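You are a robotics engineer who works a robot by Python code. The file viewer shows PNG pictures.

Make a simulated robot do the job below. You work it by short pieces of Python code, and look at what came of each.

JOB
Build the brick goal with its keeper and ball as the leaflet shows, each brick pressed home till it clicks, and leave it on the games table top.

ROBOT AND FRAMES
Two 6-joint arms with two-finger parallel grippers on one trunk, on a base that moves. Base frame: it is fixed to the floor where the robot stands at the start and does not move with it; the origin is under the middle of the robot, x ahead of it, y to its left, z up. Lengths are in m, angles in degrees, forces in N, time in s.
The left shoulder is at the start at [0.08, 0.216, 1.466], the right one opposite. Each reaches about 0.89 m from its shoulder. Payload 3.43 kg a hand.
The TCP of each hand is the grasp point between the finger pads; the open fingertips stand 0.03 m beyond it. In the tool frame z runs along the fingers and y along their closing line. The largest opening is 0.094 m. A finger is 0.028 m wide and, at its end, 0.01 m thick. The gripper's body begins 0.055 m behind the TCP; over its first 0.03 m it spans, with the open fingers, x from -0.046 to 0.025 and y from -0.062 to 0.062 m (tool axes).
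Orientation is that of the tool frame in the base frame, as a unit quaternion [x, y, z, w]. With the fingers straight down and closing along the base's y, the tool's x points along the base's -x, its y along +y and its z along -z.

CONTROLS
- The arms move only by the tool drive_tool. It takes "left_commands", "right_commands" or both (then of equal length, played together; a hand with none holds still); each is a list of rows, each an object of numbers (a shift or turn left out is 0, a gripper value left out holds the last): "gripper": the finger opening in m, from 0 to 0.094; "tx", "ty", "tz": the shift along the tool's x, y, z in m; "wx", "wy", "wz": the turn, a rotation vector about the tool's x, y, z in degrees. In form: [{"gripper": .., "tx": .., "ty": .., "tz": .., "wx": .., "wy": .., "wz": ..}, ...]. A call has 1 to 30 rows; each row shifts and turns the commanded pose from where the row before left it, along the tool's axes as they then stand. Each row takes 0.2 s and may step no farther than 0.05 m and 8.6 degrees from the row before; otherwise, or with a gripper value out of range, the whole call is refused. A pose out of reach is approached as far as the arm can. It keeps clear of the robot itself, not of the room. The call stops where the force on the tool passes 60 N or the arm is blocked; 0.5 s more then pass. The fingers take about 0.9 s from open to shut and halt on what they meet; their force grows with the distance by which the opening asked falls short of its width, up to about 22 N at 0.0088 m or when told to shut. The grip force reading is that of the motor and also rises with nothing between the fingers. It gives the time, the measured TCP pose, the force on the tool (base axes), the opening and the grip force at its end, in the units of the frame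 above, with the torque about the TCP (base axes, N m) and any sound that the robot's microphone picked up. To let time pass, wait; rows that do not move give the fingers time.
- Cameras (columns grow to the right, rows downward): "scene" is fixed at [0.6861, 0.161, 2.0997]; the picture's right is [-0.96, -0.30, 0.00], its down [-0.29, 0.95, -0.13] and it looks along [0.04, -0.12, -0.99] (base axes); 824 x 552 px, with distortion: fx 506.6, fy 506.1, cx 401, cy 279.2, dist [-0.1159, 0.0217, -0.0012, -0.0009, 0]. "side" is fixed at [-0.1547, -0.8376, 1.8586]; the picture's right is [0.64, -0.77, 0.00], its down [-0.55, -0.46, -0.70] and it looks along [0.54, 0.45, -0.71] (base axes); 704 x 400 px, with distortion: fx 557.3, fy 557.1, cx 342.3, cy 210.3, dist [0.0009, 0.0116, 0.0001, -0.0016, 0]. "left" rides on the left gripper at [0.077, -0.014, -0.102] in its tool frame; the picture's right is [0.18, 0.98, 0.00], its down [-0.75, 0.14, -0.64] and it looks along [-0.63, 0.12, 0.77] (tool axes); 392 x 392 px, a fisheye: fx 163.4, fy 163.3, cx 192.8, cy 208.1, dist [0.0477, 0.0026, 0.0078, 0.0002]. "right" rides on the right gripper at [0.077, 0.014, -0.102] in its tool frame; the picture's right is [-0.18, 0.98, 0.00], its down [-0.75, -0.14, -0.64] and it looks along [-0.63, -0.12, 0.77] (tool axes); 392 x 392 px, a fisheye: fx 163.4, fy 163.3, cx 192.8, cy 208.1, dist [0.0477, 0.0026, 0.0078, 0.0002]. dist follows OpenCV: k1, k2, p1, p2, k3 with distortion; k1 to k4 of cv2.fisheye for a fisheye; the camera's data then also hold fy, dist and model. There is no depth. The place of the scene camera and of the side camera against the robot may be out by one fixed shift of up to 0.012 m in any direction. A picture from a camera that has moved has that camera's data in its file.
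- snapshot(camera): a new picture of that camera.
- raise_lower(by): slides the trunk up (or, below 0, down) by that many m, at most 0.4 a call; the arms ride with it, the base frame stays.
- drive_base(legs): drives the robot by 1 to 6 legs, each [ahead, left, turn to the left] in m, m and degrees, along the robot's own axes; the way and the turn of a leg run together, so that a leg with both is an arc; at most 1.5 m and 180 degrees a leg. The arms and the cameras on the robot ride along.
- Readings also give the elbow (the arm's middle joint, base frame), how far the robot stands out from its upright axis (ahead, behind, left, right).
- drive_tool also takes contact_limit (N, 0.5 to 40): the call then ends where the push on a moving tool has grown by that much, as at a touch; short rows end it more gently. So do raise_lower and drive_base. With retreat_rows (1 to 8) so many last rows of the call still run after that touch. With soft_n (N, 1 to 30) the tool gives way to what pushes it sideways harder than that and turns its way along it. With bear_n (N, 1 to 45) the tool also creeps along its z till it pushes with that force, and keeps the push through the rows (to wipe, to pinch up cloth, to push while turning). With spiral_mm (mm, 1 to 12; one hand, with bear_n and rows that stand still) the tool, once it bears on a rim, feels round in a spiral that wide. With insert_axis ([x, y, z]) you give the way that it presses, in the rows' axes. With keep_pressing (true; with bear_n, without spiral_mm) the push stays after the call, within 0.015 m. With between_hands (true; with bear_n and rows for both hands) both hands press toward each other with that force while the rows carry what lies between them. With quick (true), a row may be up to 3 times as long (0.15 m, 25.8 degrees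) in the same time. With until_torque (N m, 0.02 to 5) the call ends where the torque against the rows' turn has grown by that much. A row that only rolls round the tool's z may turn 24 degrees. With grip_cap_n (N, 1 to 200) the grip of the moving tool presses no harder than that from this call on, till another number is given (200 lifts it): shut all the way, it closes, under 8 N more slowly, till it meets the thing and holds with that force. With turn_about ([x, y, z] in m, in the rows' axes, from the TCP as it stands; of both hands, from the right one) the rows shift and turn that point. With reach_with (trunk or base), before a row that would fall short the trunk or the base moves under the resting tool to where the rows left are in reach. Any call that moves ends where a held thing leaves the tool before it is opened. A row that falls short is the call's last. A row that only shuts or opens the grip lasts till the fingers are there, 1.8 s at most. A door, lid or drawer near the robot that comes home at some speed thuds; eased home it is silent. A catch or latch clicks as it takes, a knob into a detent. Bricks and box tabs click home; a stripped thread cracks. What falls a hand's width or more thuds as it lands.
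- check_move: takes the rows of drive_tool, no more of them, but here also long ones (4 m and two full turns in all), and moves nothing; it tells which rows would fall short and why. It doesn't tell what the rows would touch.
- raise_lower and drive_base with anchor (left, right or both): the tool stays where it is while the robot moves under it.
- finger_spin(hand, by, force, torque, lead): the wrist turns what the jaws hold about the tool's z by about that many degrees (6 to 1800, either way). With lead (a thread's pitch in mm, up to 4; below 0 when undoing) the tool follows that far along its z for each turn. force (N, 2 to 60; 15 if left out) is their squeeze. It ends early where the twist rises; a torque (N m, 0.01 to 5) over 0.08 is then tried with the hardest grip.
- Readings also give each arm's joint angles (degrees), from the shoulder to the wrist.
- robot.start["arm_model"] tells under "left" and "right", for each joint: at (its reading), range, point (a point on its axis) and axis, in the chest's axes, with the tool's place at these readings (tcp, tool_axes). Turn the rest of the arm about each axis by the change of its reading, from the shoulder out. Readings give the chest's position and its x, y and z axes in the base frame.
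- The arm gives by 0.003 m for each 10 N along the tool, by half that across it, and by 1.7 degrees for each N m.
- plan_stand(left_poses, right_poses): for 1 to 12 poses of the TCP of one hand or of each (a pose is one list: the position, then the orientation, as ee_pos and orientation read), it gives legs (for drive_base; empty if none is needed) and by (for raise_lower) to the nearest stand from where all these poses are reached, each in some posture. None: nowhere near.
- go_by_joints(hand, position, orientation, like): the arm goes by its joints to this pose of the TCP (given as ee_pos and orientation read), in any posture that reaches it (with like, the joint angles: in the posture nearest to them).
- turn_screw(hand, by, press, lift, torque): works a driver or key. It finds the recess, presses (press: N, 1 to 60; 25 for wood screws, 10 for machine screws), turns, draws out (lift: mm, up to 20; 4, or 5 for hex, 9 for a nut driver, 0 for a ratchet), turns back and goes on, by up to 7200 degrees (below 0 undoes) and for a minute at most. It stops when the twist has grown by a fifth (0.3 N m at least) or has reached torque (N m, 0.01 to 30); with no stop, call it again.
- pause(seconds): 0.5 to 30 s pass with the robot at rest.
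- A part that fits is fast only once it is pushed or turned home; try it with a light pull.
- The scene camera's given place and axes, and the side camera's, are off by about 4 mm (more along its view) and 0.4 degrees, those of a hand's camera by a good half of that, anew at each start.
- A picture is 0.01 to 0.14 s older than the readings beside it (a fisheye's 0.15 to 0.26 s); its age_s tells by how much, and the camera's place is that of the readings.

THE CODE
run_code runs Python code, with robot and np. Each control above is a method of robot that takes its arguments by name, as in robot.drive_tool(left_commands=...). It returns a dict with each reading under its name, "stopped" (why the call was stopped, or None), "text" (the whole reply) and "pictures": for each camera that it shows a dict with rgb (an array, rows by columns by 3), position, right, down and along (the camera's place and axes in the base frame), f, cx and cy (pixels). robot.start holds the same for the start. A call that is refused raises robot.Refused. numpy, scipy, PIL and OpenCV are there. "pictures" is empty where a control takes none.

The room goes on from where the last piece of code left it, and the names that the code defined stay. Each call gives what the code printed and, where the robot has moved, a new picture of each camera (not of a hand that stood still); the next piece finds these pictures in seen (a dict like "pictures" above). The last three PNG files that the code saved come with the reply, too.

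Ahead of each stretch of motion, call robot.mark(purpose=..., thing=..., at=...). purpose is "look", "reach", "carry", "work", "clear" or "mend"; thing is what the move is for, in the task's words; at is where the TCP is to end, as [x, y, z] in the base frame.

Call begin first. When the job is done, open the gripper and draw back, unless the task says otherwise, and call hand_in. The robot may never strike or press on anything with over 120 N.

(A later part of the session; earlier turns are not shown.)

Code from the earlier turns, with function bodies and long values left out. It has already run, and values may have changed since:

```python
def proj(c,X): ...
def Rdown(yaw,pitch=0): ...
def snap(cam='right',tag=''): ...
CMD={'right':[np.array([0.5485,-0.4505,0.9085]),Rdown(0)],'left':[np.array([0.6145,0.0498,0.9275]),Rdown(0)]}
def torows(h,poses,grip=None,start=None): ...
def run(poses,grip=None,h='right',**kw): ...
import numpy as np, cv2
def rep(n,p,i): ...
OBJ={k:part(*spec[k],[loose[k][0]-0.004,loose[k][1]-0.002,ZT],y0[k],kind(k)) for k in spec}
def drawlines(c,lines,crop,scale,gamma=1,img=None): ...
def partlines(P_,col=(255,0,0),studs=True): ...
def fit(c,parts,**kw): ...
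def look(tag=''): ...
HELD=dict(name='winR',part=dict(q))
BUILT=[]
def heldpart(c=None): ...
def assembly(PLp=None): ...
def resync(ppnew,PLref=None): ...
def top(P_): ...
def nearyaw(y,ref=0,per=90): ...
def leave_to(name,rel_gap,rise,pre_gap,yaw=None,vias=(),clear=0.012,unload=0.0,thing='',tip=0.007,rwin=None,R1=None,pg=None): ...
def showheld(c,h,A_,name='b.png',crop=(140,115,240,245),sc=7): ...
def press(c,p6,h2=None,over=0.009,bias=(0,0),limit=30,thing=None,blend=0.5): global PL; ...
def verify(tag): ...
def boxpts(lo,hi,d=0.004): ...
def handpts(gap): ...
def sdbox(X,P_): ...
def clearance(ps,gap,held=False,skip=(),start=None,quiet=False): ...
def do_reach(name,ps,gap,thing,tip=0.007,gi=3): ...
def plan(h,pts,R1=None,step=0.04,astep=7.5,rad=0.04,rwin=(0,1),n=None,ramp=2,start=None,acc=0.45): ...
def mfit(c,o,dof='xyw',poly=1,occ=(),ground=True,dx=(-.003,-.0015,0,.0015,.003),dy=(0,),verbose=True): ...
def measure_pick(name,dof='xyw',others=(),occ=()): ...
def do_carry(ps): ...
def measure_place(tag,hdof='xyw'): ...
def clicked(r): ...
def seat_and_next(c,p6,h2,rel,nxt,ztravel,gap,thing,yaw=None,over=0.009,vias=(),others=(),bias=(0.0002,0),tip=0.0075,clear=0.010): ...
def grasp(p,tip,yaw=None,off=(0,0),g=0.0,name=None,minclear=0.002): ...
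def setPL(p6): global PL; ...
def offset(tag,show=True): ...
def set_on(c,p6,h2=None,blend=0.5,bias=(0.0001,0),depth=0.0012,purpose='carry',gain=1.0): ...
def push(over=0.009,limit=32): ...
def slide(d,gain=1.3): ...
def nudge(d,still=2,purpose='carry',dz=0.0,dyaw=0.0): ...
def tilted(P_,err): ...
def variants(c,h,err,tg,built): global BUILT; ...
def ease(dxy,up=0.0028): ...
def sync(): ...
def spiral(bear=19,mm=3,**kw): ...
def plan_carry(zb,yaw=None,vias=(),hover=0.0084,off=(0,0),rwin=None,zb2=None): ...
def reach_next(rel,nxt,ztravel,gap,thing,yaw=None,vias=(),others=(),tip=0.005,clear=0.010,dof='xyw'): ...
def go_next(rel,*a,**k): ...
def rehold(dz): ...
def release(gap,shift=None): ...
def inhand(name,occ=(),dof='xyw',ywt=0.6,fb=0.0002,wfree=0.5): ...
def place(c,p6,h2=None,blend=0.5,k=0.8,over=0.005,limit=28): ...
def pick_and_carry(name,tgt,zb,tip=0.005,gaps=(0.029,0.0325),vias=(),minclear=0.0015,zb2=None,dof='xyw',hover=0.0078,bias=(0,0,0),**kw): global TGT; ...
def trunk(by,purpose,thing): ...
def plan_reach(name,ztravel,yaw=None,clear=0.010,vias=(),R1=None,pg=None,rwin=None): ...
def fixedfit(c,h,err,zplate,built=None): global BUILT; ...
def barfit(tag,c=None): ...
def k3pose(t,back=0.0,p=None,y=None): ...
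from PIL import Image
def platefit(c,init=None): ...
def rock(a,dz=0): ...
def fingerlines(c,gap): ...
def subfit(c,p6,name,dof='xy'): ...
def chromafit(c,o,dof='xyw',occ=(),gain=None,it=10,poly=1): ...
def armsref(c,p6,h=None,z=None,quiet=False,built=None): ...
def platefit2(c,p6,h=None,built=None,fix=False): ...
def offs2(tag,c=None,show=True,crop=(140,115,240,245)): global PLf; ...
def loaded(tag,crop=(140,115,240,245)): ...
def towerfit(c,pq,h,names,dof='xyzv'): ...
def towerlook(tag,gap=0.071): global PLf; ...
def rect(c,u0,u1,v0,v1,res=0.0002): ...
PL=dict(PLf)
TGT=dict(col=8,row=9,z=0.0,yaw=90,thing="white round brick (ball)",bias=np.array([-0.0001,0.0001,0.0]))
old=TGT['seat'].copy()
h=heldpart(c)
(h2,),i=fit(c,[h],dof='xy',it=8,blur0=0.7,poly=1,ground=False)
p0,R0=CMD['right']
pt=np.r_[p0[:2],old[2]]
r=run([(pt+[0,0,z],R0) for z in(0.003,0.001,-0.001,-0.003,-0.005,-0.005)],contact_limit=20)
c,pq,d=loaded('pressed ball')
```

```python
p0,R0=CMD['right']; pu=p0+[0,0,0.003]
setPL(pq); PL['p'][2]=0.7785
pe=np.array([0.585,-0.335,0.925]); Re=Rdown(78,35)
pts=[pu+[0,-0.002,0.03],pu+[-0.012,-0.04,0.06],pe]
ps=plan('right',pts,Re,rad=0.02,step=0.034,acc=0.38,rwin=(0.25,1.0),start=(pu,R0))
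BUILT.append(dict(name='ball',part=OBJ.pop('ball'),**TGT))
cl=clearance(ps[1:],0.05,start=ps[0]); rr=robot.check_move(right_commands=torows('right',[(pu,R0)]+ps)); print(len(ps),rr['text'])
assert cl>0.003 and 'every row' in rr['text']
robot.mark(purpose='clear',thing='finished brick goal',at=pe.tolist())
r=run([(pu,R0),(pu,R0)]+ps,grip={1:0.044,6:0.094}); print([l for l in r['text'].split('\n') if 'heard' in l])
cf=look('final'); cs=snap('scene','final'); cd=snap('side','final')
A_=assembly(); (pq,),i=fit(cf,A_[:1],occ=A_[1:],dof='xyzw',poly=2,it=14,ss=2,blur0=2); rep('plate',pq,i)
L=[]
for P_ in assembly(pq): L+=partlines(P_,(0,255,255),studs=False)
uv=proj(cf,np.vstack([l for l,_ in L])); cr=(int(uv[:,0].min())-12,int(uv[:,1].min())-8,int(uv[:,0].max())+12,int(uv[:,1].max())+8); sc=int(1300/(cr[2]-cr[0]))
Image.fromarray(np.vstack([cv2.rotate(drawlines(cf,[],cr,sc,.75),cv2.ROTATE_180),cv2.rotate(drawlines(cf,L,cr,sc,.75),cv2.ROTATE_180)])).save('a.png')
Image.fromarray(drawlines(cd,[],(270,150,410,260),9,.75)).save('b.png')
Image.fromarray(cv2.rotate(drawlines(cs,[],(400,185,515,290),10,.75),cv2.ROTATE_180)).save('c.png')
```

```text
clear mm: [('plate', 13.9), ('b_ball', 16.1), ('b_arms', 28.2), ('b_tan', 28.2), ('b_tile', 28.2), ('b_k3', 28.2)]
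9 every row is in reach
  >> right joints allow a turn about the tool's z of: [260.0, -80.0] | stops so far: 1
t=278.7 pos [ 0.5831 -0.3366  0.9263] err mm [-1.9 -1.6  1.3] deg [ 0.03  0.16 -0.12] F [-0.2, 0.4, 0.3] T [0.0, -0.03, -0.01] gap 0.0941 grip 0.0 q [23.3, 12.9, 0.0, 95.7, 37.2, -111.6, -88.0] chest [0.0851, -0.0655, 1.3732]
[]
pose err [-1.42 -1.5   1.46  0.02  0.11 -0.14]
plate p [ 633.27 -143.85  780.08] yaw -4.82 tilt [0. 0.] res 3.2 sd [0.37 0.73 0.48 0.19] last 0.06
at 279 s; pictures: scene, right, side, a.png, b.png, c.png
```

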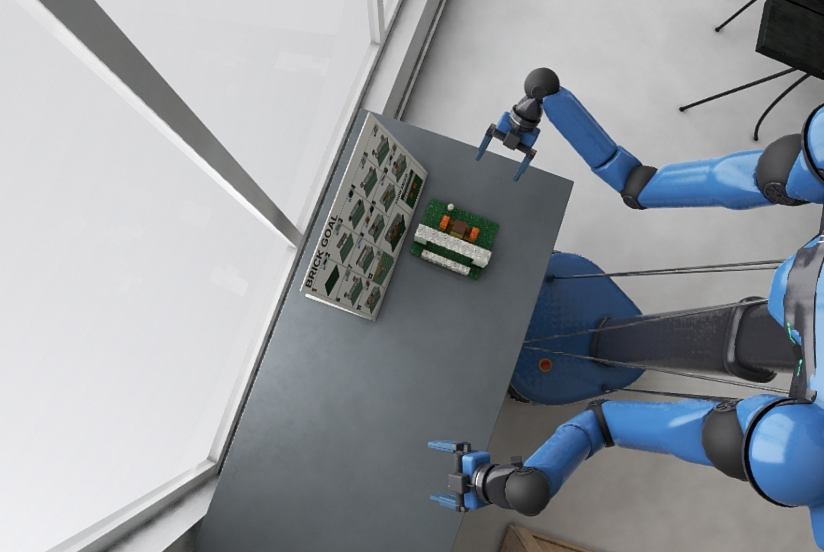

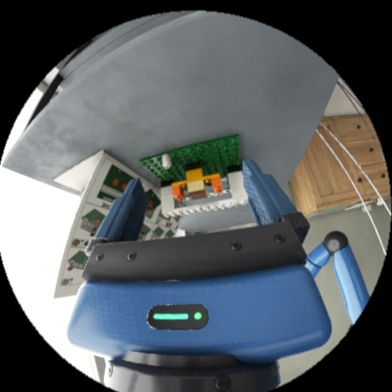

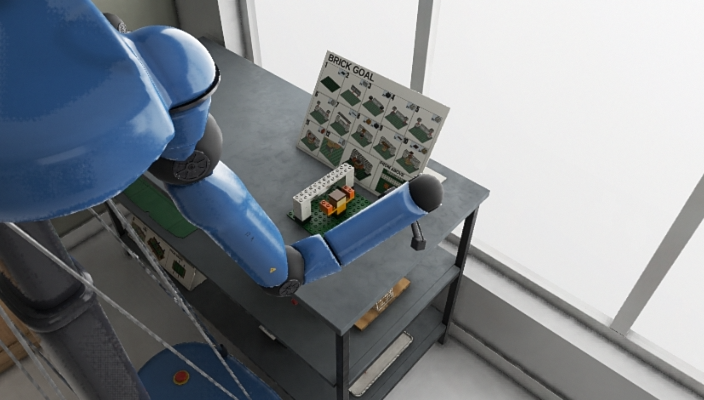

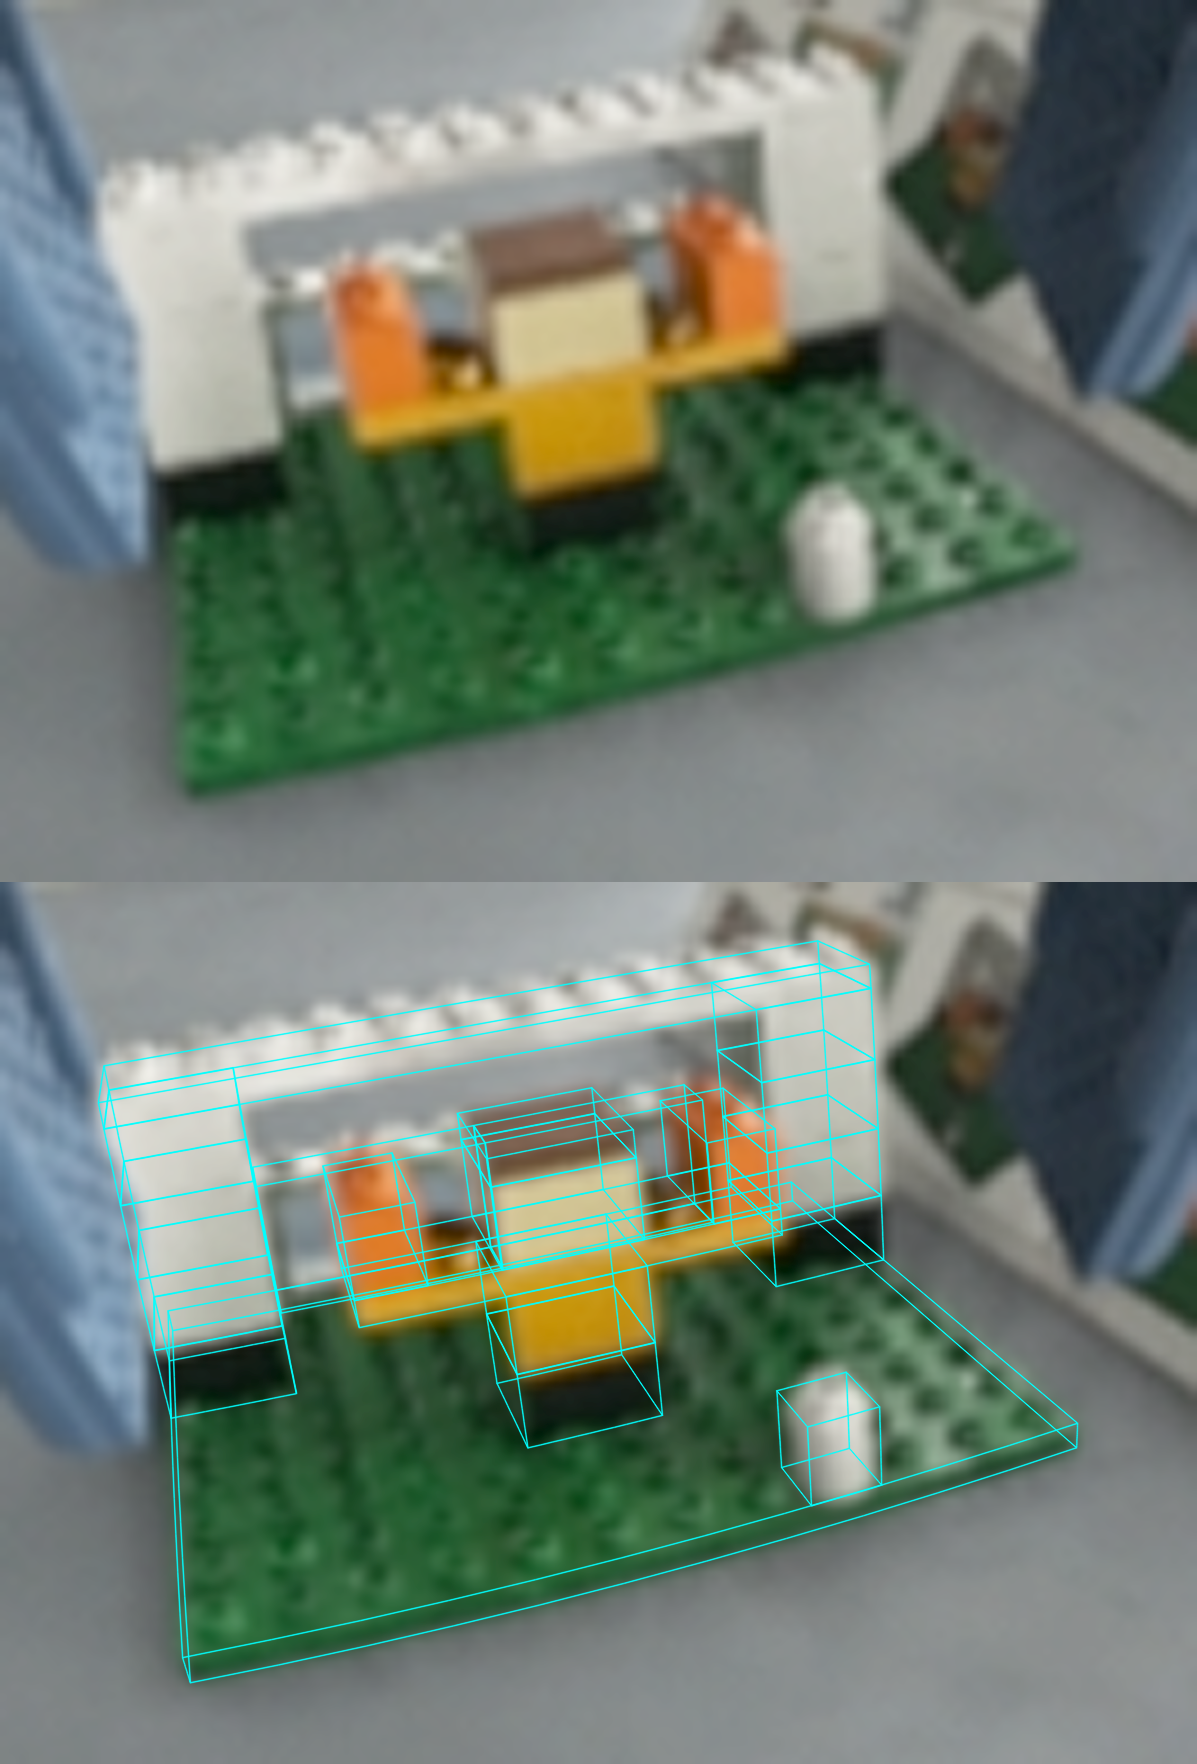

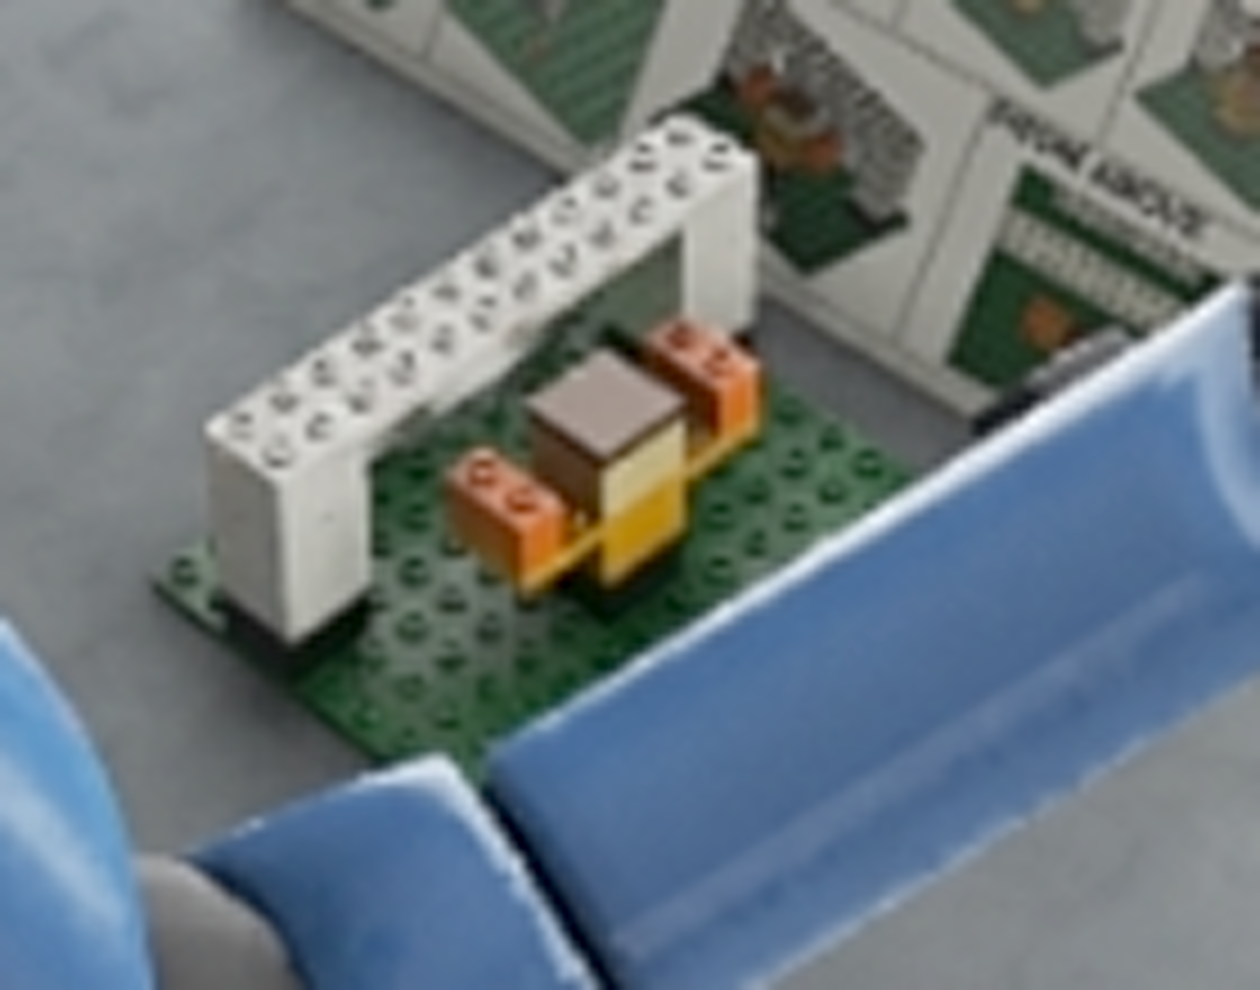

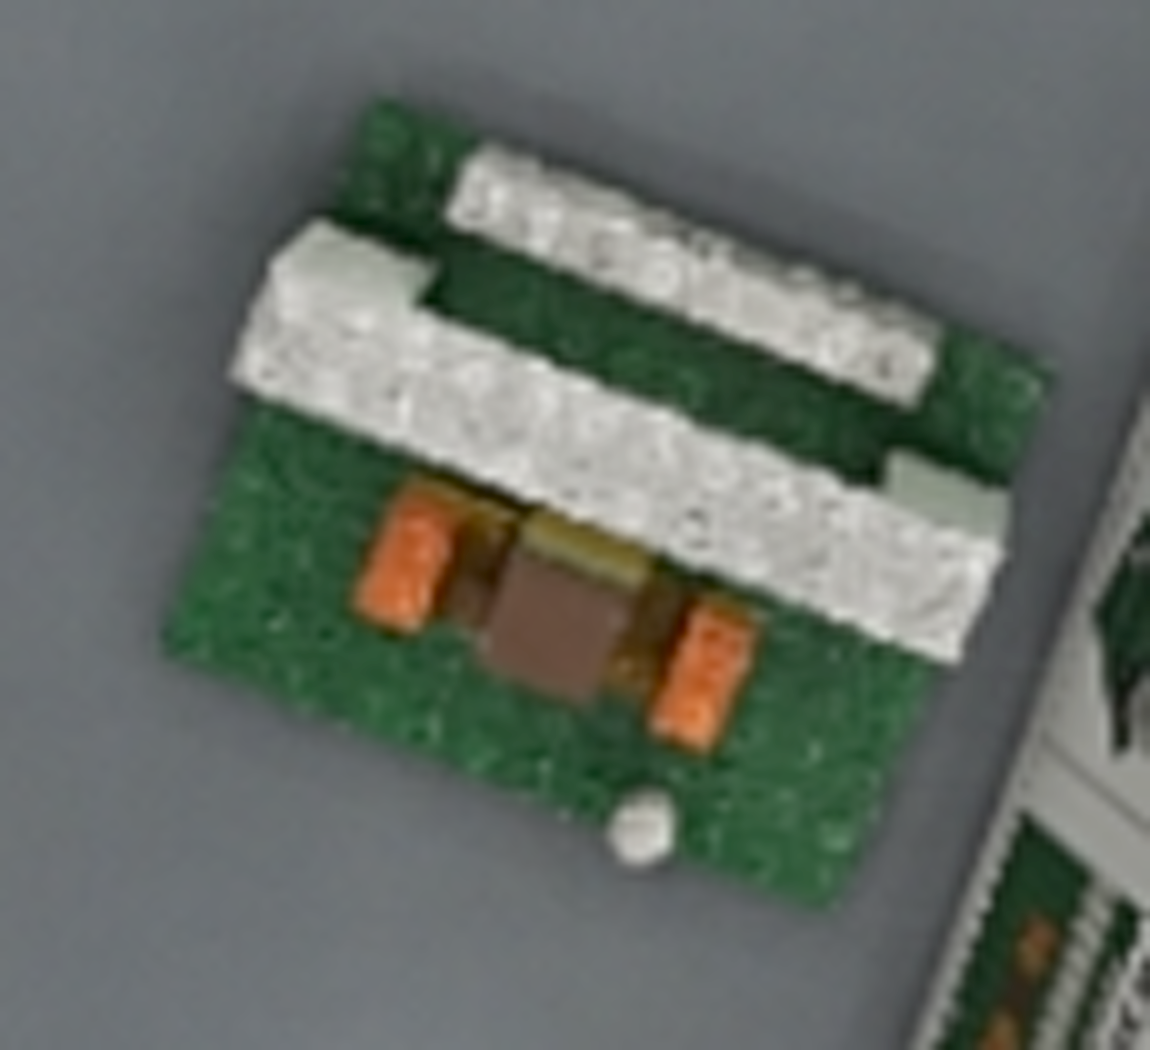

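Request:
hand_in()

```text
Handed in.
```

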